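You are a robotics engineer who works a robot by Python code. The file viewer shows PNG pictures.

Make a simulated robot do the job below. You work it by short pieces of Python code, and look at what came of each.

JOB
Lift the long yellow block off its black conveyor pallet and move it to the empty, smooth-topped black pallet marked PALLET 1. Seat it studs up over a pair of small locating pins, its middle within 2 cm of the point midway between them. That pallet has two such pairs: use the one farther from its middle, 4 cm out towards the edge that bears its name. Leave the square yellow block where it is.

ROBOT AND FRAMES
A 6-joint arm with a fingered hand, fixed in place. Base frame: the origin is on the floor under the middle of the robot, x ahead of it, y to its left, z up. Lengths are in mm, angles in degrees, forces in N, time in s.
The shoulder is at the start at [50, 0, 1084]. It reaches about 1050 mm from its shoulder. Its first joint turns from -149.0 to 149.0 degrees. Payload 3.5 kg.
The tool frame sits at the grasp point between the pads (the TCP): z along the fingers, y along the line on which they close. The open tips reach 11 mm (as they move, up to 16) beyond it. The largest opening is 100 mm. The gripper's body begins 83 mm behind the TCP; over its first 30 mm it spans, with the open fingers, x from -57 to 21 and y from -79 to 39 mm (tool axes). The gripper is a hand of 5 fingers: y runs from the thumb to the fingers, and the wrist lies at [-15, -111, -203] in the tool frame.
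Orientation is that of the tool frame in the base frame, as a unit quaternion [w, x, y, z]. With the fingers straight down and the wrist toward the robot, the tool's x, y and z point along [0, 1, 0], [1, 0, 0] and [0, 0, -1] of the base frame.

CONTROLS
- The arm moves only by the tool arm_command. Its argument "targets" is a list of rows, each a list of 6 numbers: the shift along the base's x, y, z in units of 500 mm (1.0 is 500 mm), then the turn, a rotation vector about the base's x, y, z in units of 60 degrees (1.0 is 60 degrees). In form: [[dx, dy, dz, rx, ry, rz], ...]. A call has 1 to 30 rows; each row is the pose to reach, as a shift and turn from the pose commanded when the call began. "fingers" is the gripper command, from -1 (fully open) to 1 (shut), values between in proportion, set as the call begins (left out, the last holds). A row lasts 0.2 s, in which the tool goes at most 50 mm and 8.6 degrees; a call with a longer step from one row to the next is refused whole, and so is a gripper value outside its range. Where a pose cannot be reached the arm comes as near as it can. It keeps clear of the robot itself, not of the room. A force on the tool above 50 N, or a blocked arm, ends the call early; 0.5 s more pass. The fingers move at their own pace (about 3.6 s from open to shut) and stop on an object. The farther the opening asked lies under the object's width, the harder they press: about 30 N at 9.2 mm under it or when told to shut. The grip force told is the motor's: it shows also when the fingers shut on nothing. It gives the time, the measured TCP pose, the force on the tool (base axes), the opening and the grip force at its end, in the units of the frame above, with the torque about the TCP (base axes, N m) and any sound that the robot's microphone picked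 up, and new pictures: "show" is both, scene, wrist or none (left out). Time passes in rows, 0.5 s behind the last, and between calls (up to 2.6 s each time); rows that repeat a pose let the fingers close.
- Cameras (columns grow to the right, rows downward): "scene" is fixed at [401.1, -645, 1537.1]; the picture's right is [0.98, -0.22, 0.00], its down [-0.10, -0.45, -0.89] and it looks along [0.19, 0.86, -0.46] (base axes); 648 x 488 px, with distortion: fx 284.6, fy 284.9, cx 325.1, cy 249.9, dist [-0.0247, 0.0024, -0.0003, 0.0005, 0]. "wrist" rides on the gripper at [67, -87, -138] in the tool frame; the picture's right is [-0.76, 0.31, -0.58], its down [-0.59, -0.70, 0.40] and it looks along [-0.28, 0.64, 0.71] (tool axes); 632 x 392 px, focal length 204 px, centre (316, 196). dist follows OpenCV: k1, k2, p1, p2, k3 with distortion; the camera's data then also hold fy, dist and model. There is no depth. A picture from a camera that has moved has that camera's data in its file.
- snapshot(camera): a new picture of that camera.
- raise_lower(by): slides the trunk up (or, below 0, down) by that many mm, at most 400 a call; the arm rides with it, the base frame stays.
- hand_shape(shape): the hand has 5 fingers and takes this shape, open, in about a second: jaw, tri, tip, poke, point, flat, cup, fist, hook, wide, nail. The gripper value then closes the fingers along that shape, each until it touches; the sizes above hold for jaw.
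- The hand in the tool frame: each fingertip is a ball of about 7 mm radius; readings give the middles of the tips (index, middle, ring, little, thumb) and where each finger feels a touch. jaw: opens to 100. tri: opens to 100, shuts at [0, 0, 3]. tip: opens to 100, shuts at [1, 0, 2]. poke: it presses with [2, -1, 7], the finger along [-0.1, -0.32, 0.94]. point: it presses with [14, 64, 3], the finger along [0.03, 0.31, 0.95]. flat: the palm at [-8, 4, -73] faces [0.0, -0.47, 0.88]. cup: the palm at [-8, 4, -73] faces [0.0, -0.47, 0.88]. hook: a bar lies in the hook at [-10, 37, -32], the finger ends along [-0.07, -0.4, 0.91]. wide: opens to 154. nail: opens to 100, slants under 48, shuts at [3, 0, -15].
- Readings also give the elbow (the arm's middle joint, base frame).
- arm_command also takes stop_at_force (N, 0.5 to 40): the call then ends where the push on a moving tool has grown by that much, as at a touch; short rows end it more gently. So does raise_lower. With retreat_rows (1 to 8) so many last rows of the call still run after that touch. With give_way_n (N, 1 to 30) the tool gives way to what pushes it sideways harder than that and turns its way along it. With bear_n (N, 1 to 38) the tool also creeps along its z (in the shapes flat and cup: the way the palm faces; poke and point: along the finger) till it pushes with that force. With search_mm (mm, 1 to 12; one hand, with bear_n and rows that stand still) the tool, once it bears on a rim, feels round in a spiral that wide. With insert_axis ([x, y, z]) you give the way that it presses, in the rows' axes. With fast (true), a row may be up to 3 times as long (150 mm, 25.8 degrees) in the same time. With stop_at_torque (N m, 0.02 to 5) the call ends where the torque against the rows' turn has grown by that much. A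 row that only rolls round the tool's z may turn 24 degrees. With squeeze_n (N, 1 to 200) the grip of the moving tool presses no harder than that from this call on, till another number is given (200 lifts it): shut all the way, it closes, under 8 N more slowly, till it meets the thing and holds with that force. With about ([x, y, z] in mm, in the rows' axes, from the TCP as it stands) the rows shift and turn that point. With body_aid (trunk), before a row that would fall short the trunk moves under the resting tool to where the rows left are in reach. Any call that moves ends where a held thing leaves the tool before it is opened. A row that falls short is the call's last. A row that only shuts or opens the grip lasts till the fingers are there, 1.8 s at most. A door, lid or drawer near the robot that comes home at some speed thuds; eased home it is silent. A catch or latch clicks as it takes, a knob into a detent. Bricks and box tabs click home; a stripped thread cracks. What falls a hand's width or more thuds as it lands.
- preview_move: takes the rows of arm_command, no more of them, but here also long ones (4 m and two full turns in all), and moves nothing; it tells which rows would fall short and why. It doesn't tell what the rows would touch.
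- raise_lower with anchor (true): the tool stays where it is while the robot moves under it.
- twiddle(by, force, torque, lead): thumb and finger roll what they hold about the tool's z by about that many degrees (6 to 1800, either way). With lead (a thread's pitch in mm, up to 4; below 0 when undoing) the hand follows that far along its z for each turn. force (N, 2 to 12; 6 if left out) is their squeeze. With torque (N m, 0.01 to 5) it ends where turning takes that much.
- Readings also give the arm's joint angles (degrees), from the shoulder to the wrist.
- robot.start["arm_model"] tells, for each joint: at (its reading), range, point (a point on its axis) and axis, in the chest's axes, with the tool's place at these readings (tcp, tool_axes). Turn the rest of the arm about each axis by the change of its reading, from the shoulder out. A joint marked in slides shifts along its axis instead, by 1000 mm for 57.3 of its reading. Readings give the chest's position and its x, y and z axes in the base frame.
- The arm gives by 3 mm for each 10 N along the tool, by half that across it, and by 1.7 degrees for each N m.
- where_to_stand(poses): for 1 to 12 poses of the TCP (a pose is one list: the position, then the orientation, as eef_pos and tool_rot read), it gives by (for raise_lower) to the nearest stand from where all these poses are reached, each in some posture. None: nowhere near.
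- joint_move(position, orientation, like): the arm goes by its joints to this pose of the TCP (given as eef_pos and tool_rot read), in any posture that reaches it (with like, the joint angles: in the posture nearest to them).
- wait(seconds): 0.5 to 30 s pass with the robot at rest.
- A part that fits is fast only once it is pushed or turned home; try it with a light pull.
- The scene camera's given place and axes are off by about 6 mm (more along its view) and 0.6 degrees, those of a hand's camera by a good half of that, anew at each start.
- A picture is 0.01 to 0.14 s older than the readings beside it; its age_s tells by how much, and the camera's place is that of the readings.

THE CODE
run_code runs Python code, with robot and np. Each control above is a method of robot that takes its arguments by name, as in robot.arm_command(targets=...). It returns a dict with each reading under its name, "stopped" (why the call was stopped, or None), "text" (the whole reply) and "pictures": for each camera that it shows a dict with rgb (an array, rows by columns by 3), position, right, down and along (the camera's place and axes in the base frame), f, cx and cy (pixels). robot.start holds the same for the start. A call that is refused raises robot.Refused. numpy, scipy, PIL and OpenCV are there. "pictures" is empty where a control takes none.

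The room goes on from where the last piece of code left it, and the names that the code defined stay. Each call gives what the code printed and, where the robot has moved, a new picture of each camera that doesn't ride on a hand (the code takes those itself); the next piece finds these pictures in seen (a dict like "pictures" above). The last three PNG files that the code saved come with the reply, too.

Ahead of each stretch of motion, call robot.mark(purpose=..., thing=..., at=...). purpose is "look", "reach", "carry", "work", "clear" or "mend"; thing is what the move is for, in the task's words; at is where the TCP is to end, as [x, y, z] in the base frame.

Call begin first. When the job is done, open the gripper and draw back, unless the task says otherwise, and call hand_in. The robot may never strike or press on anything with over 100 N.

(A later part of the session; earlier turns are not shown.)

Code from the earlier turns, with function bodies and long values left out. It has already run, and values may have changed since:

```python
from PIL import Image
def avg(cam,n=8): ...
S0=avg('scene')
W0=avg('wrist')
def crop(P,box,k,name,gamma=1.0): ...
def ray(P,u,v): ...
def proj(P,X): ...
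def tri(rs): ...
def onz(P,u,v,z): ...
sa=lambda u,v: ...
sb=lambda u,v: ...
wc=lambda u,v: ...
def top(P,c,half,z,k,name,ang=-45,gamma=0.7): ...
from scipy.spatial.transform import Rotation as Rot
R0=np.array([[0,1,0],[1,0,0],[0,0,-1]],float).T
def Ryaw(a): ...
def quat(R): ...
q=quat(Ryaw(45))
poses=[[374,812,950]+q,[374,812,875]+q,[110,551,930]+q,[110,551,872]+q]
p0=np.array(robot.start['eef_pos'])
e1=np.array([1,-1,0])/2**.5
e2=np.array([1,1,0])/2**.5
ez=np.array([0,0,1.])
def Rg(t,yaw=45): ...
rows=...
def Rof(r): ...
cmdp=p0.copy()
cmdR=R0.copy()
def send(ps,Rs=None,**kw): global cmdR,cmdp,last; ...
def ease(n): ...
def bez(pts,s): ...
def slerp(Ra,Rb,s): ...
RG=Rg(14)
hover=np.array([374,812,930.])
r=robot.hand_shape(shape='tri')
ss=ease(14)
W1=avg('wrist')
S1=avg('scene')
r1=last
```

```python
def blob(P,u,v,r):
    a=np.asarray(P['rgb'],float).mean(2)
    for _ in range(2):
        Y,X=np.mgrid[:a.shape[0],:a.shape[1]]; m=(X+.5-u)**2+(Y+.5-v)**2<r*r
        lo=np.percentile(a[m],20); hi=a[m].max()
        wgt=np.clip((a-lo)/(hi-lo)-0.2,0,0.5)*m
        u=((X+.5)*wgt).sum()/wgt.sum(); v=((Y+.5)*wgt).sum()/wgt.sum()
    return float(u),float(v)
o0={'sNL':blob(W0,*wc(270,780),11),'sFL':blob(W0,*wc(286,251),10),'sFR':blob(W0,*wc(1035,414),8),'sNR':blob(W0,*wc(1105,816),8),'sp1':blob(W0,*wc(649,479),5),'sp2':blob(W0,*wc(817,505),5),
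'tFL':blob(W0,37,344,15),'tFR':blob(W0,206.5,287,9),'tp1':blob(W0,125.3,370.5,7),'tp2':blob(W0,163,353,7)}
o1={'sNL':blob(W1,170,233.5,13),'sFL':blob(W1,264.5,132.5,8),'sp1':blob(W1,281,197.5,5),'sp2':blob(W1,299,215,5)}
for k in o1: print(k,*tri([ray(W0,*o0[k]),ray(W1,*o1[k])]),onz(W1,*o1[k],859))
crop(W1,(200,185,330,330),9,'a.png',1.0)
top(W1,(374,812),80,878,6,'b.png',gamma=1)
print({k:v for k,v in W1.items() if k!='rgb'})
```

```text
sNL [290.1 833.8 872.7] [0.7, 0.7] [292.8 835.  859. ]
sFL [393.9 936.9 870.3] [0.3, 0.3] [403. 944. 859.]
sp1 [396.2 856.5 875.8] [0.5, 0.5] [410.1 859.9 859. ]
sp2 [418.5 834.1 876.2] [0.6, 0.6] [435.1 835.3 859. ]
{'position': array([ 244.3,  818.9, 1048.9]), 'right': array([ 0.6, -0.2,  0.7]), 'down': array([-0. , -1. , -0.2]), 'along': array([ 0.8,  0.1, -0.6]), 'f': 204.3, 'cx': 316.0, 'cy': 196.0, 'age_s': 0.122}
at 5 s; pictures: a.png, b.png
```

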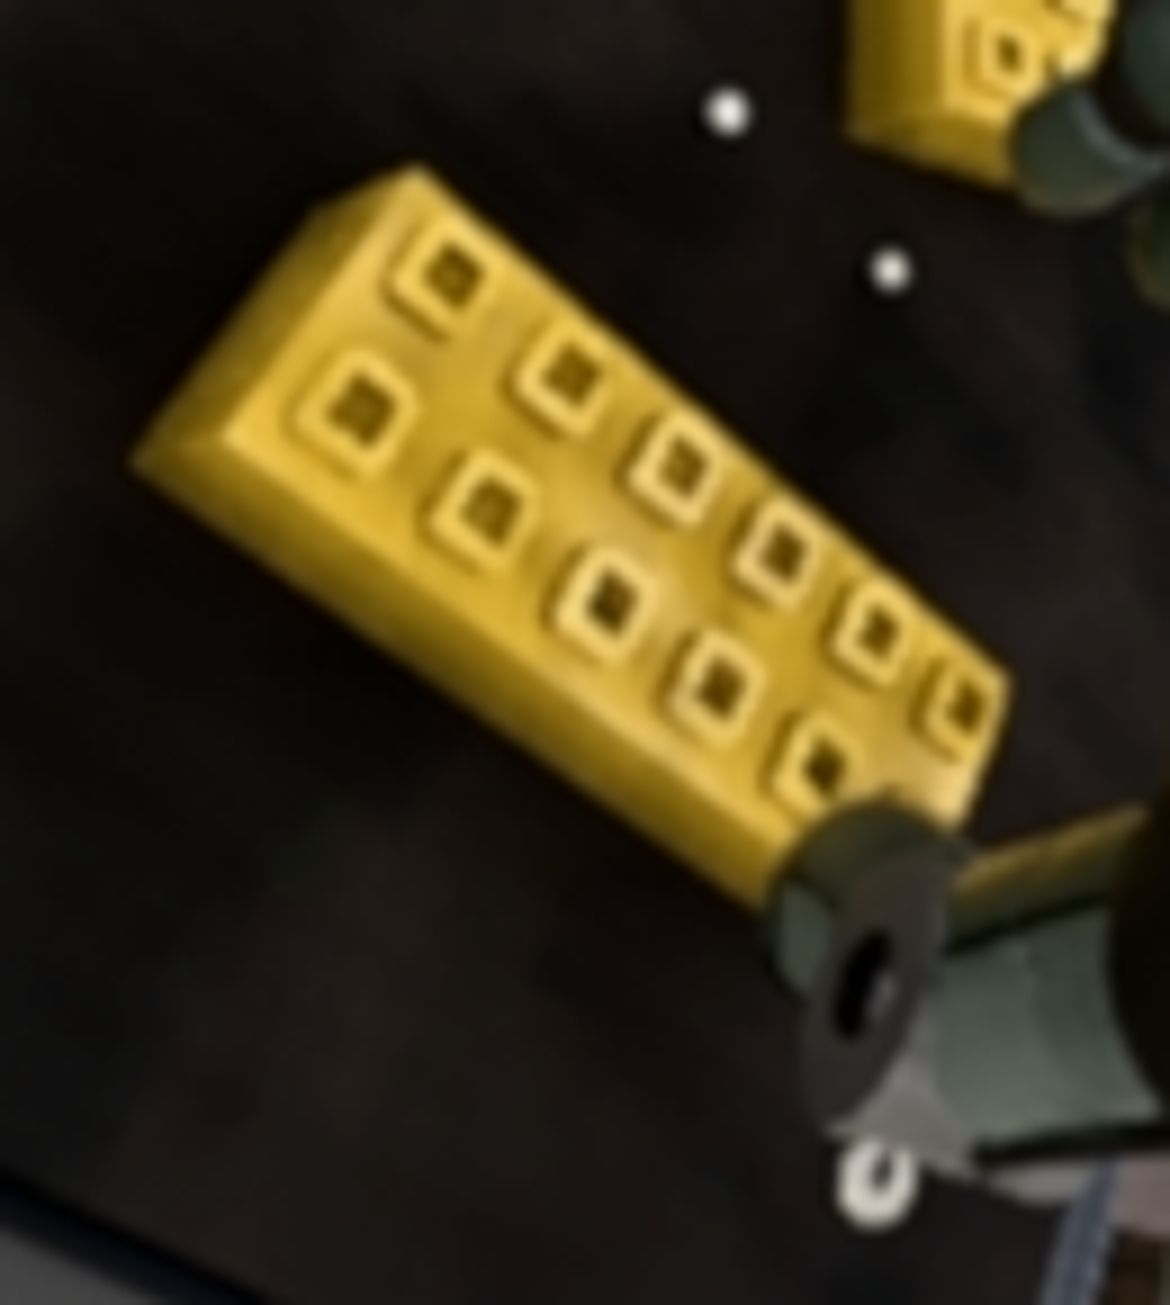

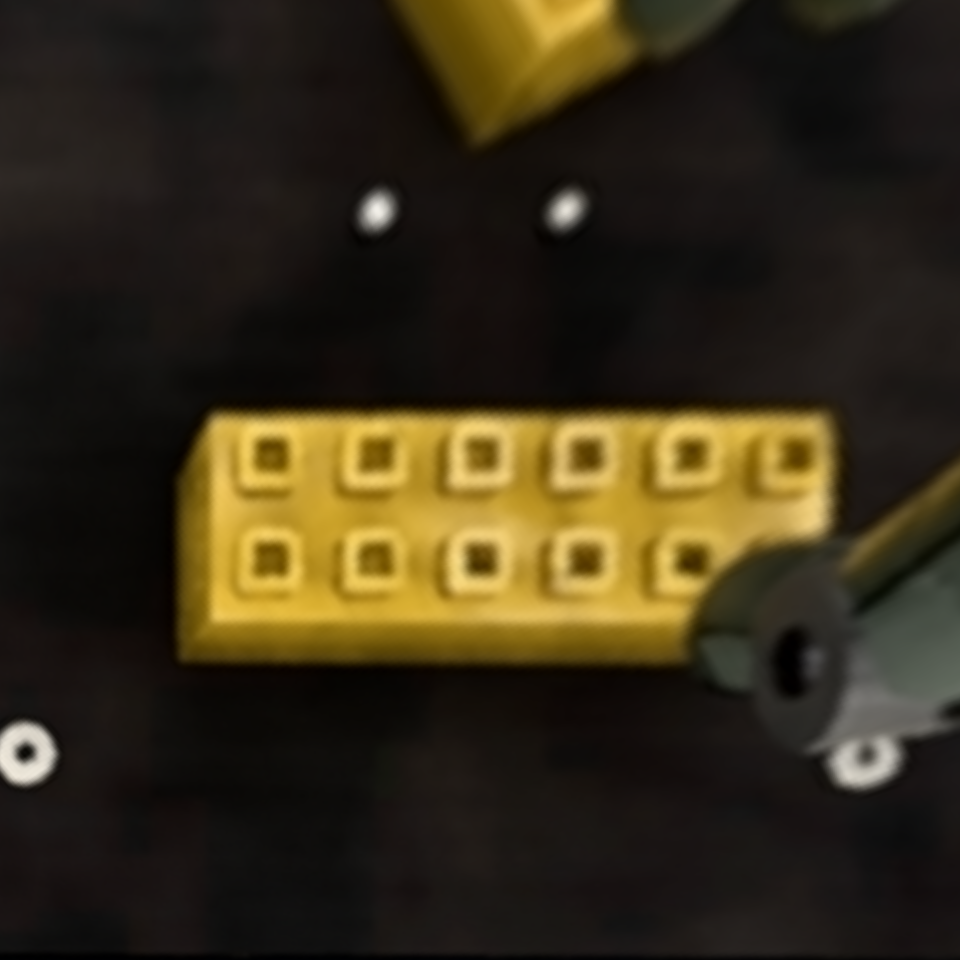

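```python
from scipy.optimize import least_squares
def corr(P,e):
    Q=dict(P); M=np.c_[P['right'],P['down'],P['along']]
    Q['position']=np.array(P['position'])+M@e[:3]; M=M@Rot.from_rotvec(e[3:6],degrees=True).as_matrix()
    Q['right'],Q['down'],Q['along']=M.T; return Q
w1=lambda u,v:(200+u/9,185+v/9)
o1['sNR']=w1(877,1180)
o1.update(bTNL=w1(222,435),bTFL=w1(415,165),bTFR=w1(1010,680),bBNL=w1(130,460))
o0.update(bTFL=wc(443,551),bTFR=wc(990,616),bTNR=wc(1003,713),bTNL=wc(449,678),bBNL=wc(469,729),bBNR=wc(998,759))
oS={'tFL':sa(637,202),'tFR':sa(928,322),'tNR':sa(560,507),'tNL':sa(268,372),'tp1':sa(620,301),'tp2':sa(679,326),'tp3':sa(473,371),'tp4':sa(533,400),'sNL':sb(317,338),'sFR':sb(850,288)}
names=['sx','sy','tx','ty','z','ang','h','pu','pv','ps','ph','qv','bx','by','bang','bl','bw','bh','tang']
x0=np.array([394,833,138,580,870,-45,72,2,18,16,5,-40,368,805,-45,48,16,19,-45.])
def model(x):
    d=dict(zip(names,x)); out={}
    def fr(cx,cy,a):
        a=np.radians(a); return lambda u,v,w:np.array([cx+u*np.cos(a)-v*np.sin(a),cy+u*np.sin(a)+v*np.cos(a),d['z']+w])
    for n,f in (('s',fr(d['sx'],d['sy'],d['ang'])),('t',fr(d['tx'],d['ty'],d['tang']))):
        h=d['h']
        out.update({n+'NL':f(-h,-h,.5),n+'NR':f(h,-h,.5),n+'FL':f(-h,h,.5),n+'FR':f(h,h,.5),n+'p1':f(d['pu']-d['ps'],d['pv'],d['ph']),n+'p2':f(d['pu']+d['ps'],d['pv'],d['ph']),n+'p3':f(d['pu']-d['ps'],d['qv'],d['ph']),n+'p4':f(d['pu']+d['ps'],d['qv'],d['ph'])})
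    f=fr(d['bx'],d['by'],d['bang'])
    for a,w_ in (('T',d['bh']),('B',0)):
        for b,v in (('N',-1),('F',1)):
            for c,u in (('L',-1),('R',1)): out['b'+a+b+c]=f(u*d['bl'],v*d['bw'],w_)
    return out
views=[(W0,o0),(W1,o1)]
def res(x):
    M=model(x[12:]); r=[x[:3]/2.2,x[3:6]/0.25,x[6:9]/5,x[9:12]/0.45]
    for P,o in views:
        Q=corr(P,x[:6]); r+=[(proj(Q,M[k])[0]-o[k])/(0.6 if k[0]=='b' else 0.3) for k in o]
    Q=corr(S0,x[6:12]); r+=[(proj(Q,M[k])[0]-oS[k])/0.4 for k in oS]
    return np.concatenate(r)
sol=least_squares(res,np.r_[np.zeros(12),x0]); sd=np.sqrt(np.diag(np.linalg.inv(sol.jac.T@sol.jac)))
np.set_printoptions(precision=2)
print(sol.cost,sol.x[:12],sd[:12]); print({n:(round(v,1),round(s,1)) for n,v,s in zip(names,sol.x[12:].tolist(),sd[12:].tolist())})
from PIL import ImageDraw
def overlay(P,box,k,name,pts,rad=None,gamma=0.7):
    crop(P,box,k,name,gamma); im=Image.open(name); d=ImageDraw.Draw(im)
    for X in pts:
        u,v=(proj(P,X)[0]-box[:2])*k; r=4 if rad is None else rad*P['f']/((X-P['position'])@P['along'])*k
        d.ellipse([u-r,v-r,u+r,v+r],outline='red')
    im.save(name)
tips=[np.array(r1['eef_pos'])+Rof(r1)@np.array(t) for t in r1['fingertips']]
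overlay(W1,(260,160,390,330),7,'a.png',tips,7)
```

```text
13.145389218787944 [ 2.57  1.54  1.44  0.17 -0.07  0.08 -1.51 -1.29  2.73  0.36 -0.03 -0.24] [1.53 1.2  1.94 0.17 0.14 0.16 4.49 4.36 4.26 0.18 0.17 0.26]
{'sx': (394.8, 1.6), 'sy': (832.3, 1.4), 'tx': (138.8, 1.3), 'ty': (578.8, 0.7), 'z': (871.5, 2.2), 'ang': (-45.2, 0.2), 'h': (72.6, 0.3), 'pu': (1.9, 0.2), 'pv': (18.4, 0.3), 'ps': (15.9, 0.1), 'ph': (5.1, 0.4), 'qv': (-39.0, 1.6), 'bx': (368.3, 1.6), 'by': (803.0, 1.3), 'bang': (-44.5, 0.4), 'bl': (47.9, 0.3), 'bw': (15.9, 0.3), 'bh': (18.7, 0.7), 'tang': (-45.0, 0.2)}
at 5 s; pictures: a.png
```

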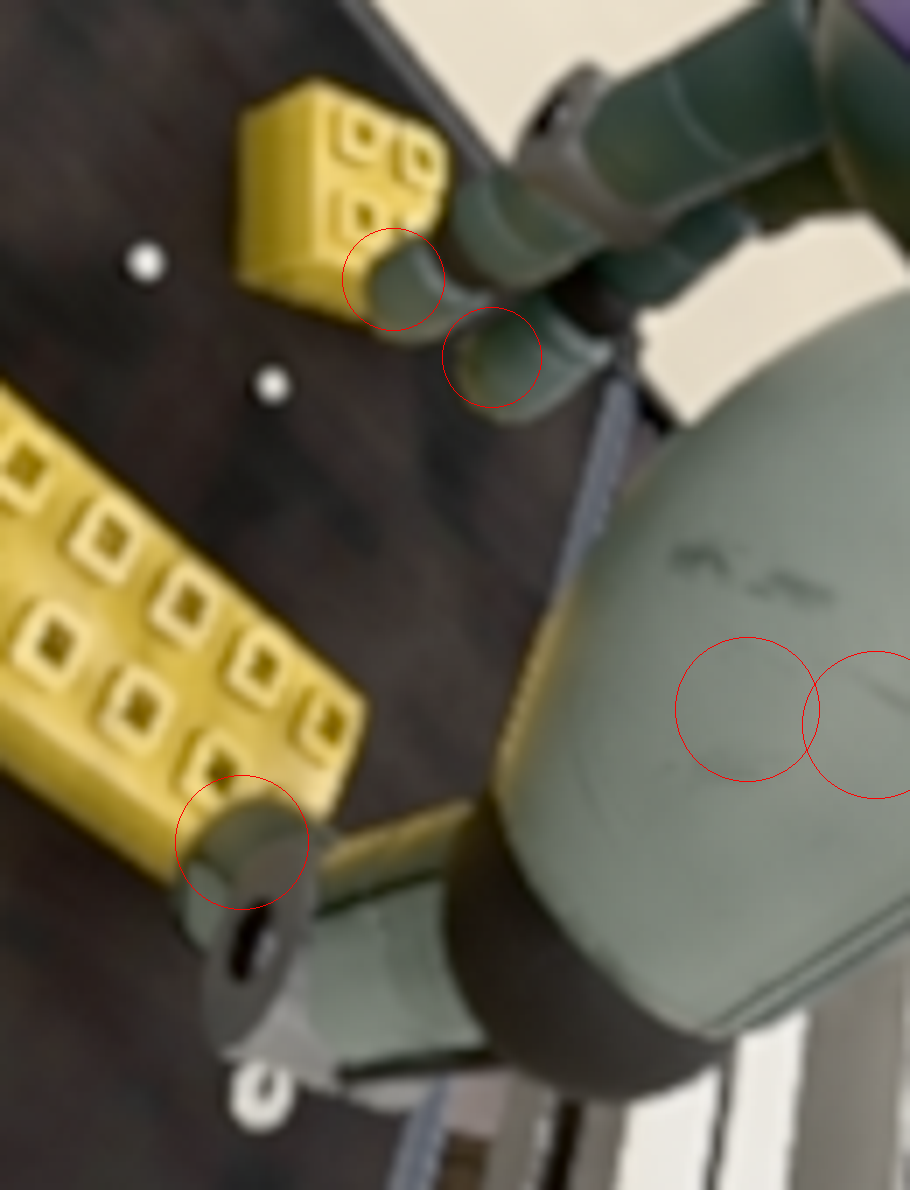

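```python
robot.mark(purpose='reach',thing='long yellow block',at=[365,805,886])
g=np.array([364.5,807.8,884.7]); a=cmdp.copy()
send([bez([a,[g[0],g[1],915],g],s) for s in ease(8)],stop_at_force=5)
W2=avg('wrist'); r2=last
crop(W2,(160,110,400,350),5,'a.png',0.7)
```

```text
time: 7.2
eef_pos: [364.2, 806.1, 885.9]
tool_rot: [0.112, 0.381, 0.917, -0.048]
ft_force: [-0.4, -0.5, -0.1]
torque: [-0.02, 0.04, 0.0]
grip_width: 60.7
gripper_force: 0.1
shape: tri
fingertips: [[9.4, 37.5, 3.7], [-9.1, 37.2, 3.7], [-24.1, -17.5, -41.0], [-32.8, -15.9, -49.0], [0.4, -38.0, 2.9]]
joint angles: [-74.2, 90.4, 0.0, 17.2, -30.6, -64.9, 31.5]
elbow: [232.8, 656.3, 1088.5]
joints allow a turn about the tool's z of: [30.0, -60.0]
trunk travel left (down, up): [-579.0, 131.0]
chest position: [-0.6, 2.3, 1083.8]
chest axes: [[1.0, 0.0, 0.0], [0.0, 1.0, -0.0025], [0.0, 0.0025, 1.0]]
at 7 s; pictures: scene, a.png
```

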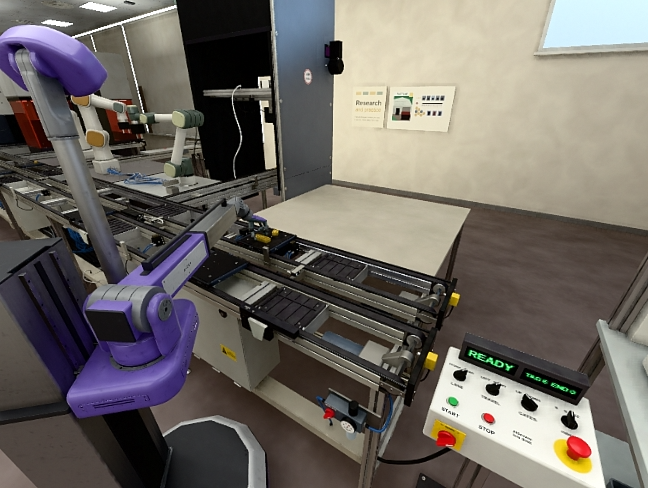

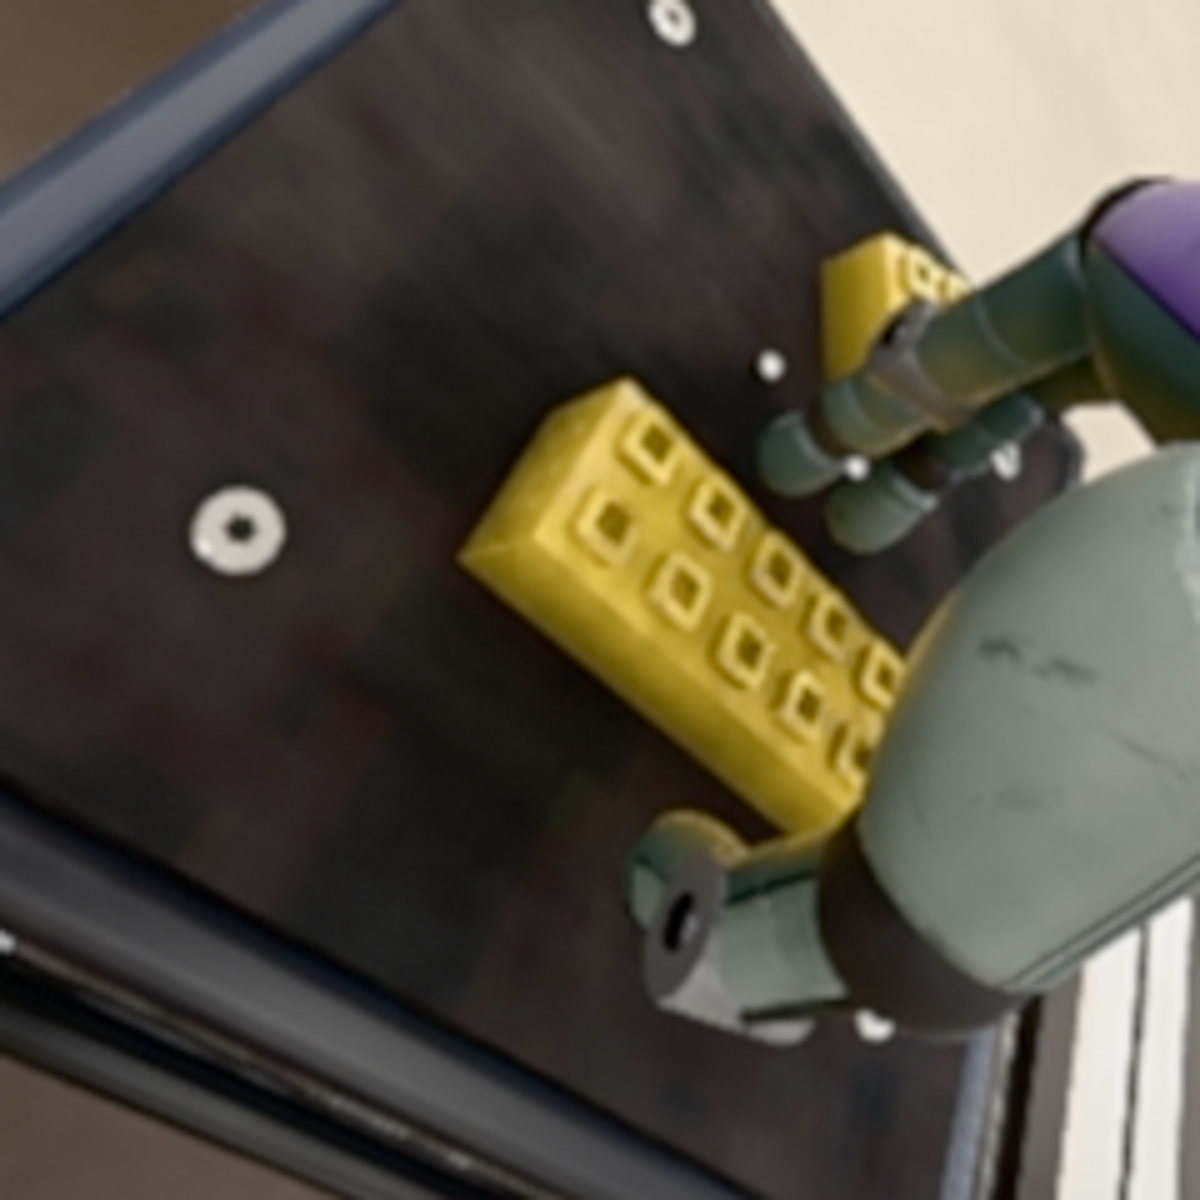

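```python
send([cmdp],fingers=1,squeeze_n=20)
W3=avg('wrist'); r3=last
crop(W3,(160,110,400,350),5,'a.png',0.7)
```

```text
time: 10.1
eef_pos: [364.7, 807.4, 888.8]
tool_rot: [0.112, 0.381, 0.916, -0.048]
ft_force: [1.2, 2.6, 4.9]
mean force: [0.87, 0.73, 1.23]
torque: [-0.08, -0.01, -0.04]
grip_width: 23.4
gripper_force: 19.9
shape: tri
fingertips: [[7.9, 22.0, 4.5], [-9.1, 19.4, 1.4], [-22.3, -18.9, -47.6], [-31.9, -18.2, -57.0], [-1.0, -14.5, 1.7]]
touch: [[9.3, 18.1, 4.4], [-7.8, 15.0, 5.4], -, -, [0.3, -11.2, 4.4]]
joint angles: [-74.2, 90.5, 0.0, 17.2, -30.7, -65.0, 31.5]
elbow: [234.2, 655.0, 1090.7]
joints allow a turn about the tool's z of: [30.0, -60.0]
trunk travel left (down, up): [-579.0, 131.0]
chest position: [-0.7, 2.1, 1083.9]
chest axes: [[1.0, 0.0, 0.0001], [0.0, 1.0, -0.0023], [-0.0001, 0.0023, 1.0]]
at 10 s; pictures: scene, a.png
```

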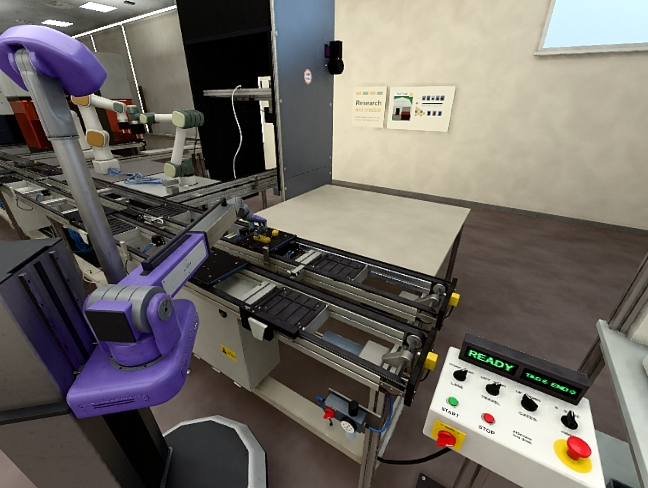

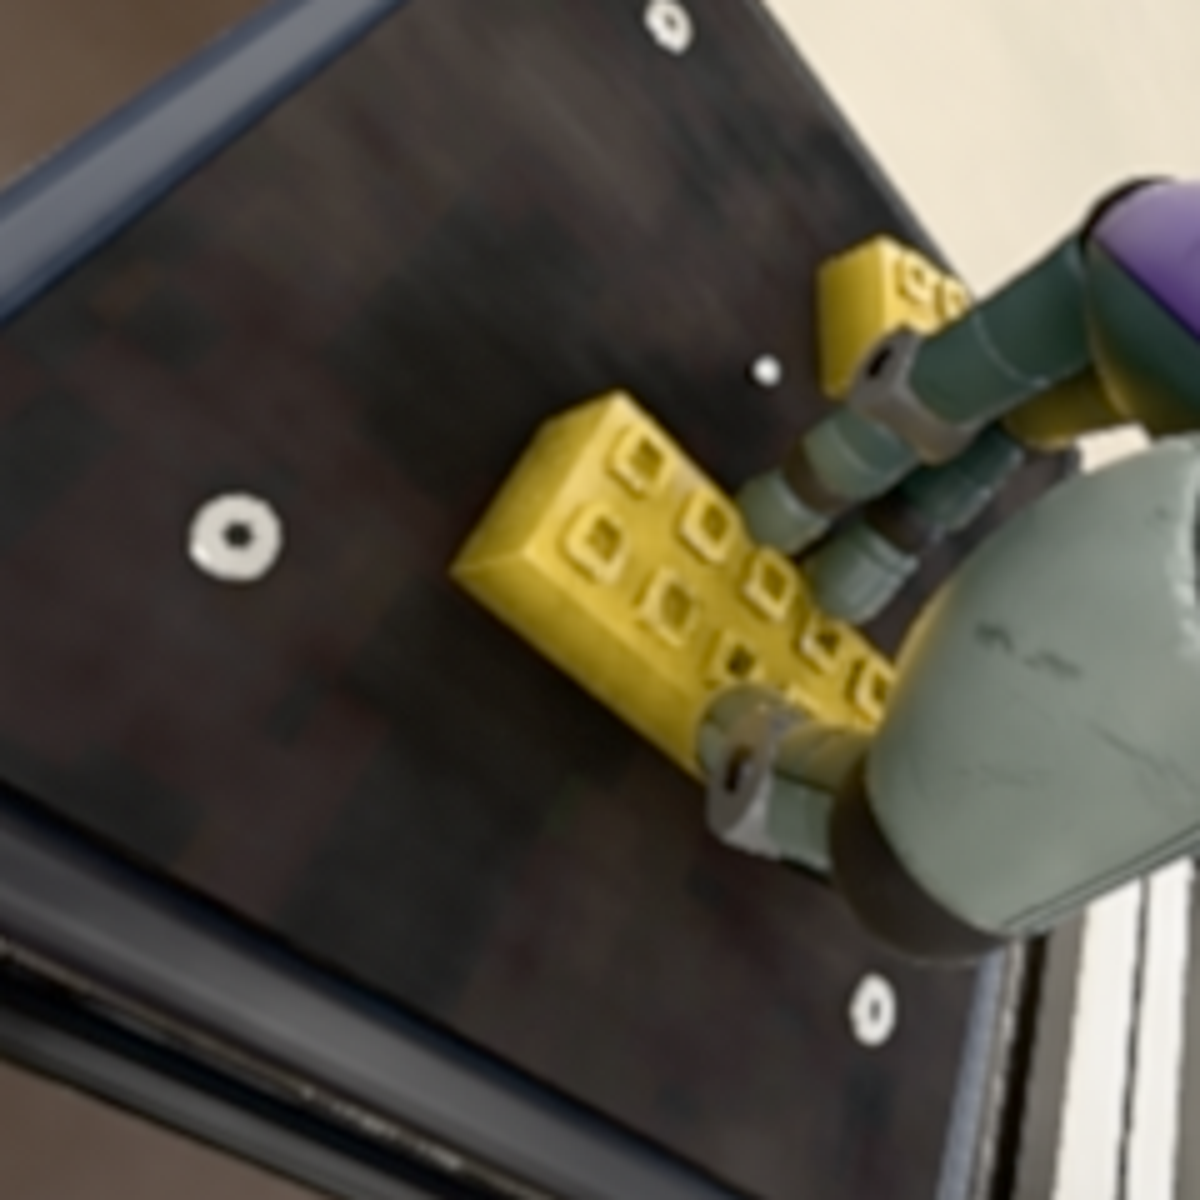

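```python
w5=lambda u,v:(160+u/5,110+v/5)
o2={'sNL':blob(W2,*w5(238,530),14),'sFL':blob(W2,*w5(672,20),8),'sp1':blob(W2,*w5(771,365),5),'bTNL':w5(536,537),'bTFL':w5(627,376),'bBNL':w5(458,556)}
o3={'sNL':blob(W3,*w5(236,537),14),'sFL':blob(W3,*w5(668,24),8),'sp1':blob(W3,*w5(766,370),5),'sNR':blob(W3,*w5(873,1009),9)}
views=[(W0,o0),(W1,o1),(W2,o2),(W3,o3)]
sol=least_squares(res,np.r_[np.zeros(12),x0]); sd=np.sqrt(np.diag(np.linalg.inv(sol.jac.T@sol.jac)))
print(sol.cost,sol.x[:12],sd[:12]); print({n:(round(v,1),round(s,1)) for n,v,s in zip(names,sol.x[12:].tolist(),sd[12:].tolist())})
M=model(sol.x[12:])
for P,o in views: print({k:np.round(proj(corr(P,sol.x[:6]),M[k])[0]-o[k],1).tolist() for k in o})
tob=lambda r,t:np.array(r['eef_pos'])+Rof(r)@np.array(t)
for i in (0,1,4):
    X=tob(r3,r3['fingertips'][i]);T=tob(r3,r3['touch'][i]); print(np.array([X@e1,X@e2,X[2]]),np.array([T@e1,T@e2,T[2]]))
Q=corr(W3,sol.x[:6])
overlay(Q,(240,175,360,295),10,'a.png',[M[k] for k in M if k[0]=='b'],None,0.8)
overlay(W3,(240,175,360,295),10,'b.png',[tob(r3,r3['fingertips'][i]) for i in (0,1,4)],7,0.8)
```

```text
44.0787246773333 [ 4.06  0.93  1.58  0.28 -0.11  0.08 -1.06 -0.88  1.28  0.39  0.02 -0.28] [1.35 0.88 1.84 0.16 0.1  0.14 4.48 4.35 4.13 0.17 0.17 0.26]
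{'sx': (396.7, 1.1), 'sy': (832.9, 1.2), 'tx': (140.0, 1.2), 'ty': (578.1, 0.5), 'z': (871.5, 2.1), 'ang': (-45.0, 0.2), 'h': (72.9, 0.2), 'pu': (1.9, 0.2), 'pv': (18.5, 0.2), 'ps': (16.0, 0.1), 'ph': (5.0, 0.3), 'qv': (-38.9, 1.6), 'bx': (370.1, 1.1), 'by': (803.7, 1.1), 'bang': (-44.4, 0.4), 'bl': (48.3, 0.2), 'bw': (16.1, 0.2), 'bh': (18.5, 0.5), 'tang': (-45.0, 0.2)}
{'sNL': [-0.1, 0.0], 'sFL': [0.1, -0.1], 'sFR': [0.3, 0.1], 'sNR': [0.2, 0.2], 'sp1': [0.0, -0.1], 'sp2': [0.1, 0.1], 'tFL': [0.0, 0.0], 'tFR': [-0.0, 0.1], 'tp1': [0.1, -0.0], 'tp2': [-0.1, 0.0], 'bTFL': [-0.3, 0.2], 'bTFR': [-0.4, 0.3], 'bTNR': [0.2, 0.9], 'bTNL': [-0.6, -0.5], 'bBNL': [-0.3, -0.4], 'bBNR': [0.4, -0.1]}
{'sNL': [0.2, 0.5], 'sFL': [-0.2, 0.4], 'sp1': [0.0, 0.2], 'sp2': [-0.1, 0.2], 'sNR': [0.3, -0.4], 'bTNL': [-0.3, 0.2], 'bTFL': [-0.3, 0.1], 'bTFR': [0.1, -0.5], 'bBNL': [-0.1, 0.3]}
{'sNL': [1.0, 0.1], 'sFL': [0.6, -0.1], 'sp1': [0.6, 0.1], 'bTNL': [0.1, -0.3], 'bTFL': [0.5, 0.2], 'bBNL': [1.0, 0.4]}
{'sNL': [-1.0, -0.4], 'sFL': [-0.5, -0.6], 'sp1': [-0.5, -0.4], 'sNR': [-0.7, 0.2]}
[-319.54  850.8   882.46] [-320.94  846.91  882.23]
[-303.8   848.17  889.59] [-304.11  843.76  885.41]
[-311.7   814.29  887.43] [-312.3   817.59  884.49]
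at 10 s; pictures: a.png, b.png
```

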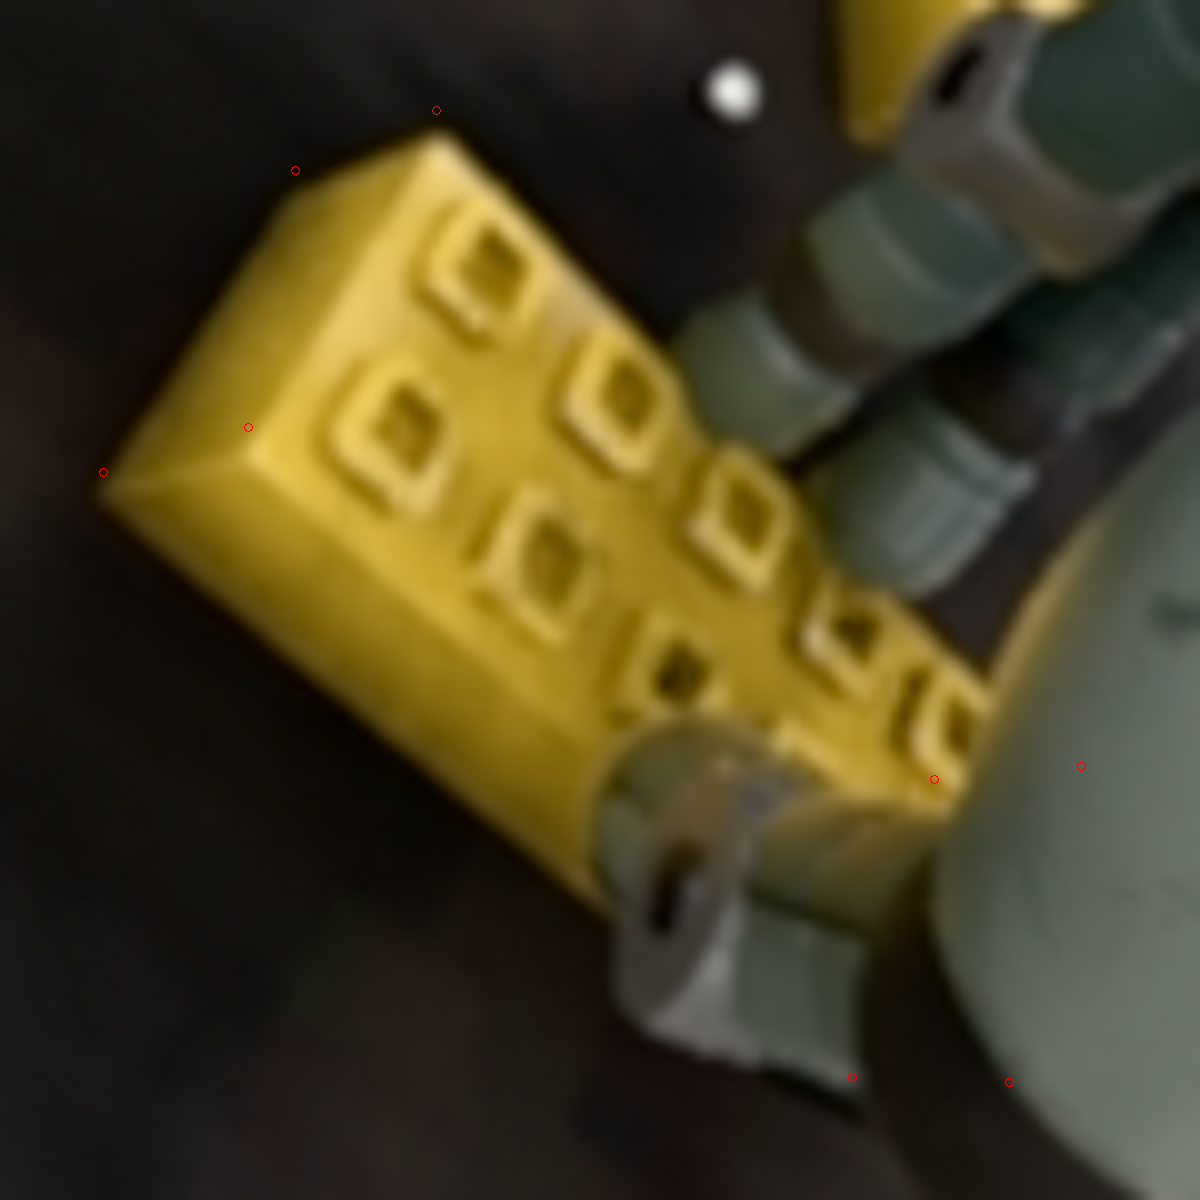

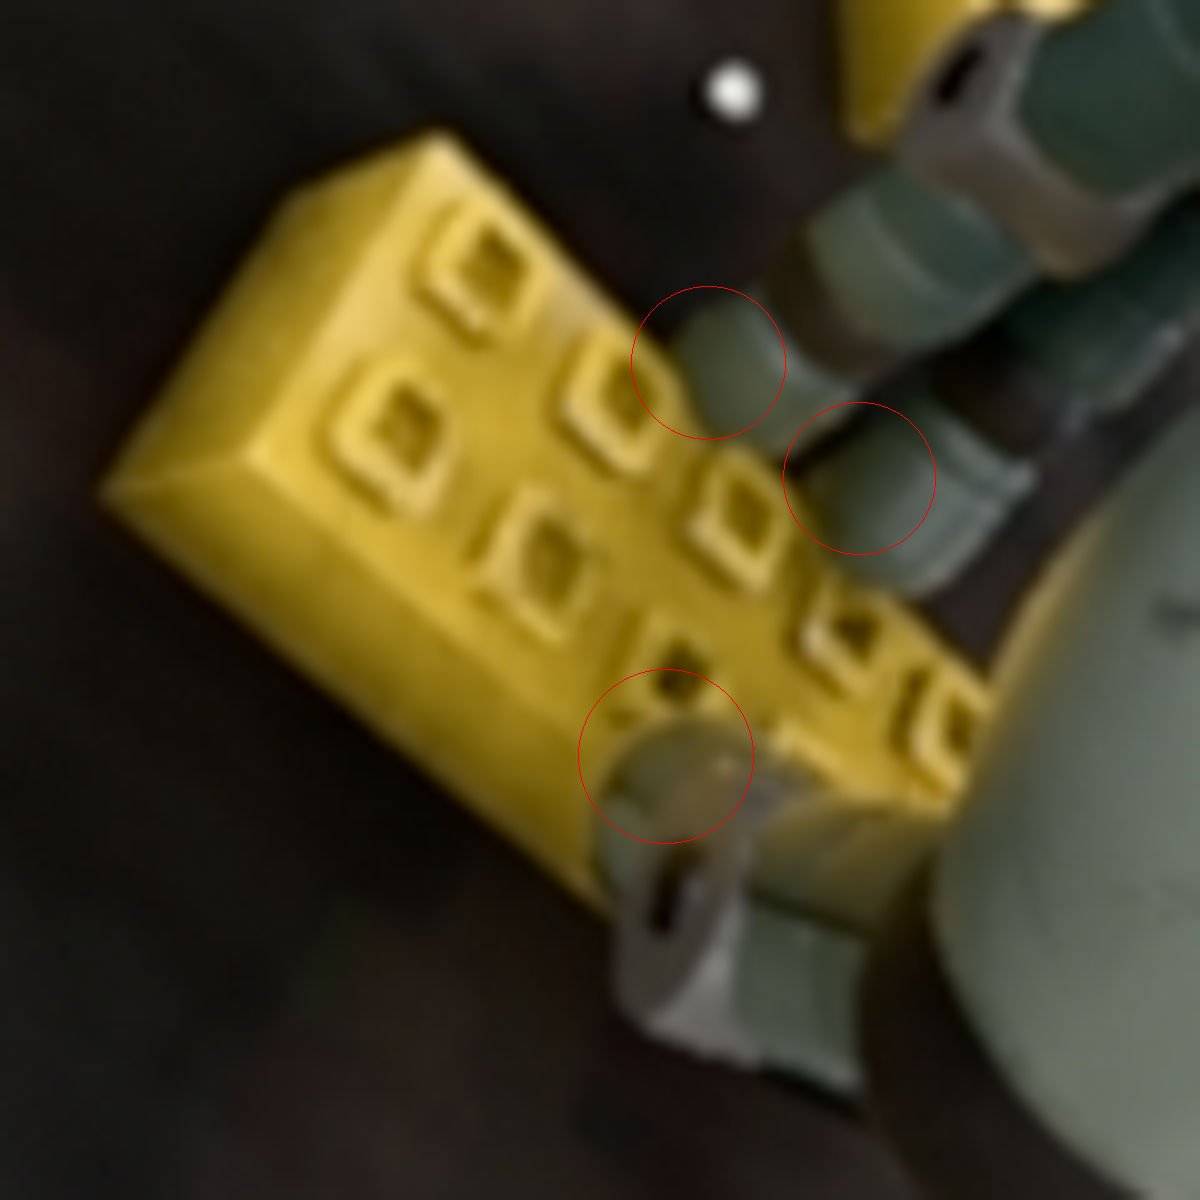

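```python
robot.mark(purpose='mend',thing='long yellow block',at=[365,807,880])
send([cmdp],fingers=0.08)
a=cmdp.copy(); g=a+np.array([0.5,0.5,-6.2])
send([a+(g-a)*s for s in (0.3,0.55,0.75,0.9,1)],stop_at_force=2.5)
W4=avg('wrist'); r4=last
crop(W4,(160,110,400,350),5,'a.png',0.7)
```

```text
time: 11.8
eef_pos: [364.4, 807.3, 888.7]
tool_rot: [0.111, 0.38, 0.917, -0.048]
ft_force: [-0.8, 0.3, -0.2]
mean force: [0.87, 0.48, 3.66]
torque: [-0.01, 0.0, -0.01]
grip_width: 47.6
gripper_force: 0.1
shape: tri
fingertips: [[8.3, 29.9, 4.3], [-9.6, 30.0, 4.3], [-24.2, -17.0, -40.6], [-33.4, -16.1, -48.1], [-0.5, -31.6, 3.1]]
joint angles: [-74.2, 90.5, 0.0, 17.2, -30.6, -65.0, 31.4]
elbow: [232.1, 655.4, 1089.9]
joints allow a turn about the tool's z of: [30.0, -60.0]
trunk travel left (down, up): [-579.0, 131.0]
chest position: [-0.7, 2.3, 1083.8]
chest axes: [[1.0, 0.0, 0.0], [0.0, 1.0, -0.0025], [0.0, 0.0025, 1.0]]
time: 13.0
eef_pos: [365.5, 806.1, 880.2]
tool_rot: [0.111, 0.38, 0.917, -0.048]
ft_force: [-0.3, -0.5, 0.6]
torque: [-0.03, -0.02, -0.01]
grip_width: 47.0
gripper_force: 0.0
shape: tri
fingertips: [[8.3, 29.9, 4.3], [-9.6, 30.0, 4.3], [-24.0, -16.9, -39.9], [-33.4, -16.1, -48.1], [-0.6, -30.6, 3.0]]
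joint angles: [-74.2, 90.0, 0.0, 17.2, -30.7, -64.5, 31.7]
elbow: [236.3, 654.8, 1083.6]
joints allow a turn about the tool's z of: [30.0, -60.0]
trunk travel left (down, up): [-579.0, 131.0]
chest position: [-0.6, 2.3, 1083.8]
chest axes: [[1.0, 0.0, 0.0], [0.0, 1.0, -0.0025], [0.0, 0.0025, 1.0]]
at 13 s; pictures: scene, a.png
```

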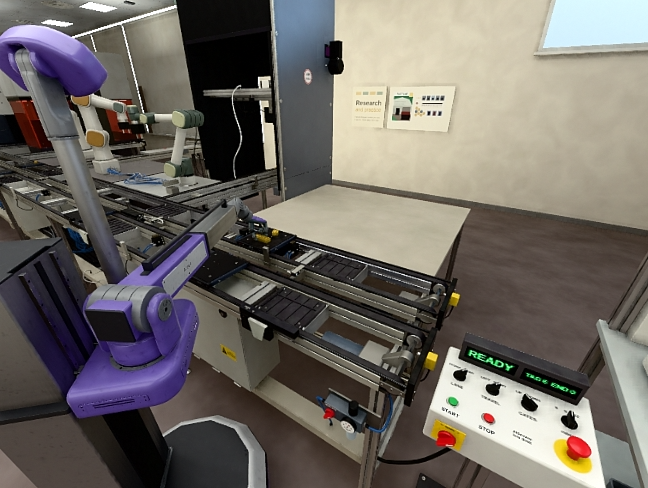

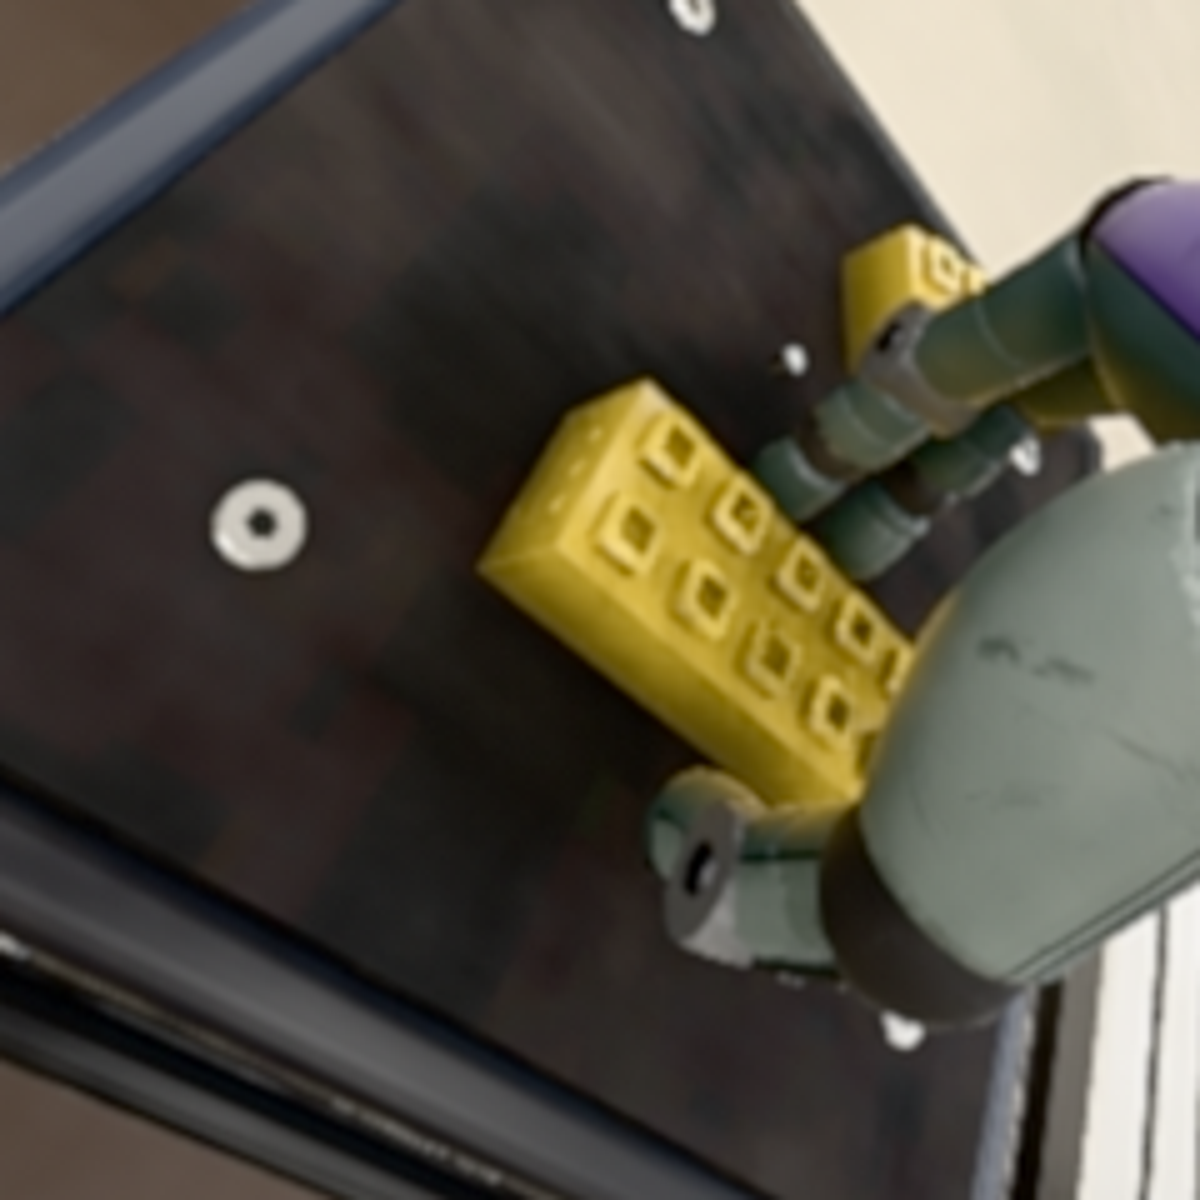

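```python
send([cmdp],fingers=1,squeeze_n=14)
W5=avg('wrist'); r5=last
for i in (0,1,4):
    X=tob(r5,r5['fingertips'][i]);T=tob(r5,r5['touch'][i]); print(np.array([X@e1,X@e2,X[2]]),np.array([T@e1,T@e2,T[2]]))
crop(W5,(160,110,400,350),5,'a.png',0.7)
```

```text
time: 14.9
eef_pos: [366.0, 806.3, 880.0]
tool_rot: [0.111, 0.381, 0.916, -0.049]
ft_force: [1.5, 1.2, 0.0]
mean force: [0.89, 0.93, 0.42]
torque: [0.01, -0.03, -0.04]
grip_width: 25.3
gripper_force: 14.2
shape: tri
fingertips: [[9.2, 23.1, 3.4], [-9.0, 23.5, 4.1], [-23.3, -18.4, -46.1], [-31.0, -18.3, -56.2], [0.3, -18.8, 3.3]]
touch: [[8.7, 17.9, 4.4], [-9.1, 17.4, 3.4], -, -, [-0.3, -14.1, 2.9]]
joint angles: [-74.2, 89.9, 0.0, 17.2, -30.8, -64.5, 31.8]
elbow: [235.7, 652.8, 1081.4]
joints allow a turn about the tool's z of: [30.0, -60.0]
trunk travel left (down, up): [-579.0, 131.0]
chest position: [-0.5, 2.5, 1083.8]
chest axes: [[1.0, -0.0001, -0.0001], [0.0001, 1.0, -0.0026], [0.0001, 0.0026, 1.0]]
[-319.37  852.04  874.36] [-318.66  846.83  873.54]
[-301.53  852.4   878.07] [-301.63  846.3   878.8 ]
[-310.9   810.12  876.82] [-310.4   814.82  877.33]
at 15 s; pictures: scene, a.png
```

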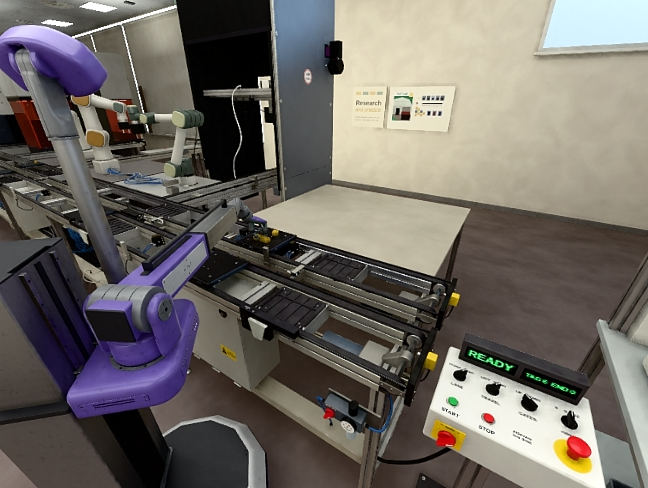

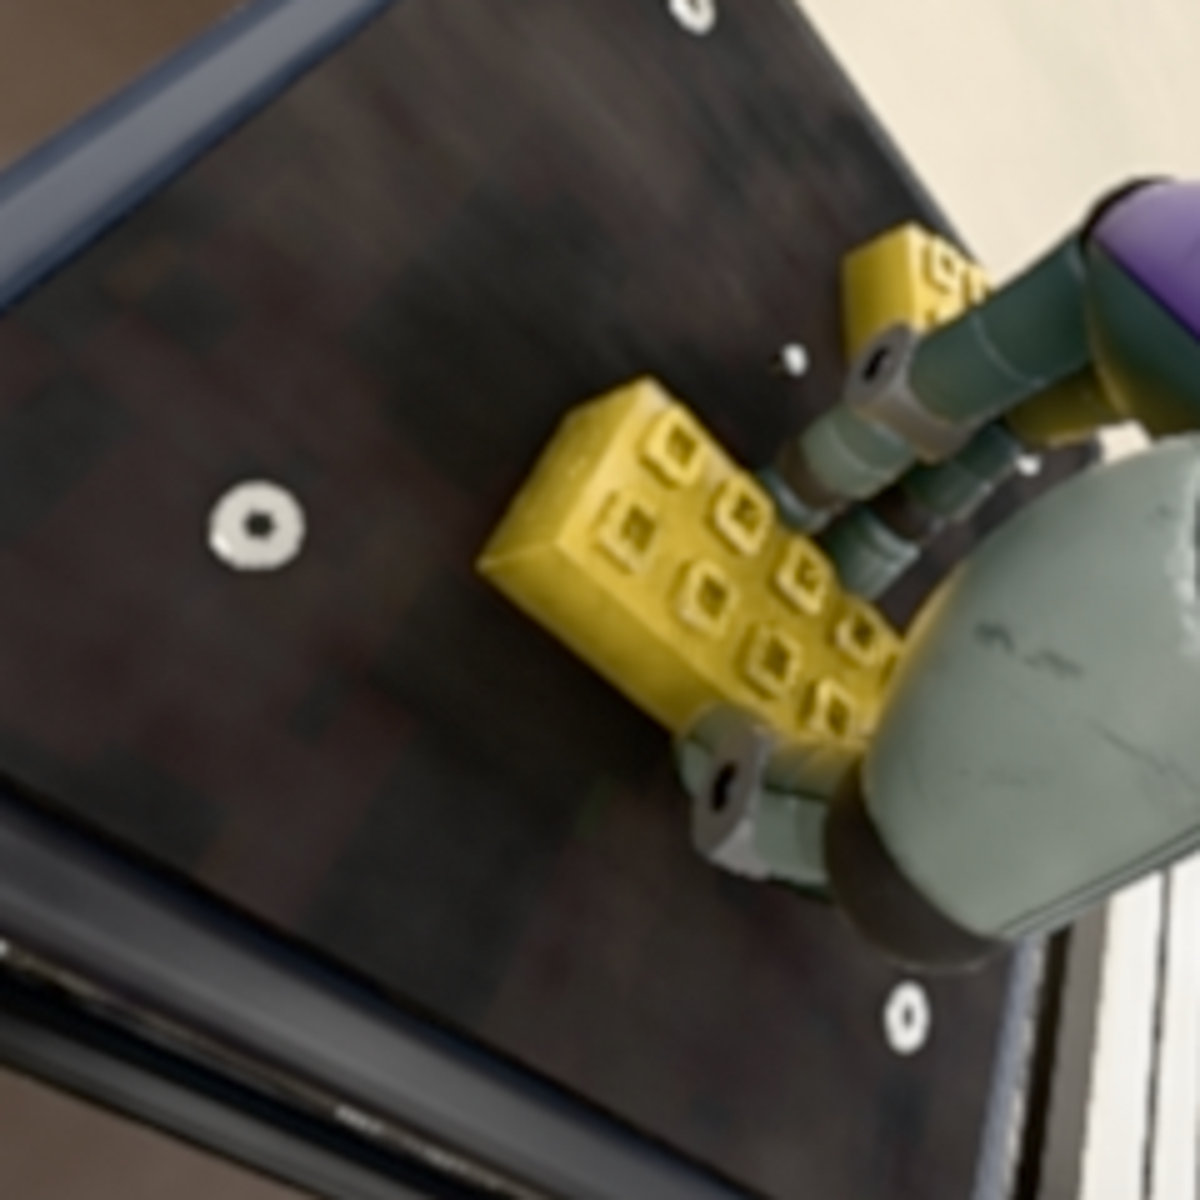

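```python
gc=cmdp.copy()
robot.mark(purpose='carry',thing='long yellow block',at=[110,551,880])
send([gc+ez*h for h in (2,5,9,15,24,35,45,50)])
W6=avg('wrist'); r6=last
crop(W6,(120,110,400,350),4,'a.png',0.7)
```

```text
time: 16.9
eef_pos: [365.9, 805.8, 931.8]
tool_rot: [0.112, 0.381, 0.917, -0.048]
ft_force: [0.6, -0.3, 0.4]
torque: [0.0, -0.02, 0.02]
grip_width: 26.0
gripper_force: 14.4
shape: tri
fingertips: [[9.2, 23.1, 3.4], [-9.2, 22.0, 3.6], [-22.4, -19.0, -55.6], [-32.0, -17.0, -62.9], [0.0, -20.0, 3.3]]
touch: [[9.3, 16.8, 3.5], [-9.0, 17.1, 3.9], -, -, [-0.5, -15.1, 3.2]]
joint angles: [-74.2, 93.6, 0.0, 17.3, -29.9, -67.7, 29.7]
elbow: [233.1, 654.6, 1129.4]
joints allow a turn about the tool's z of: [30.0, -60.0]
trunk travel left (down, up): [-579.0, 131.0]
chest position: [-0.7, 2.3, 1083.8]
chest axes: [[1.0, 0.0, 0.0001], [0.0, 1.0, -0.0025], [-0.0001, 0.0025, 1.0]]
at 17 s; pictures: scene, a.png
```

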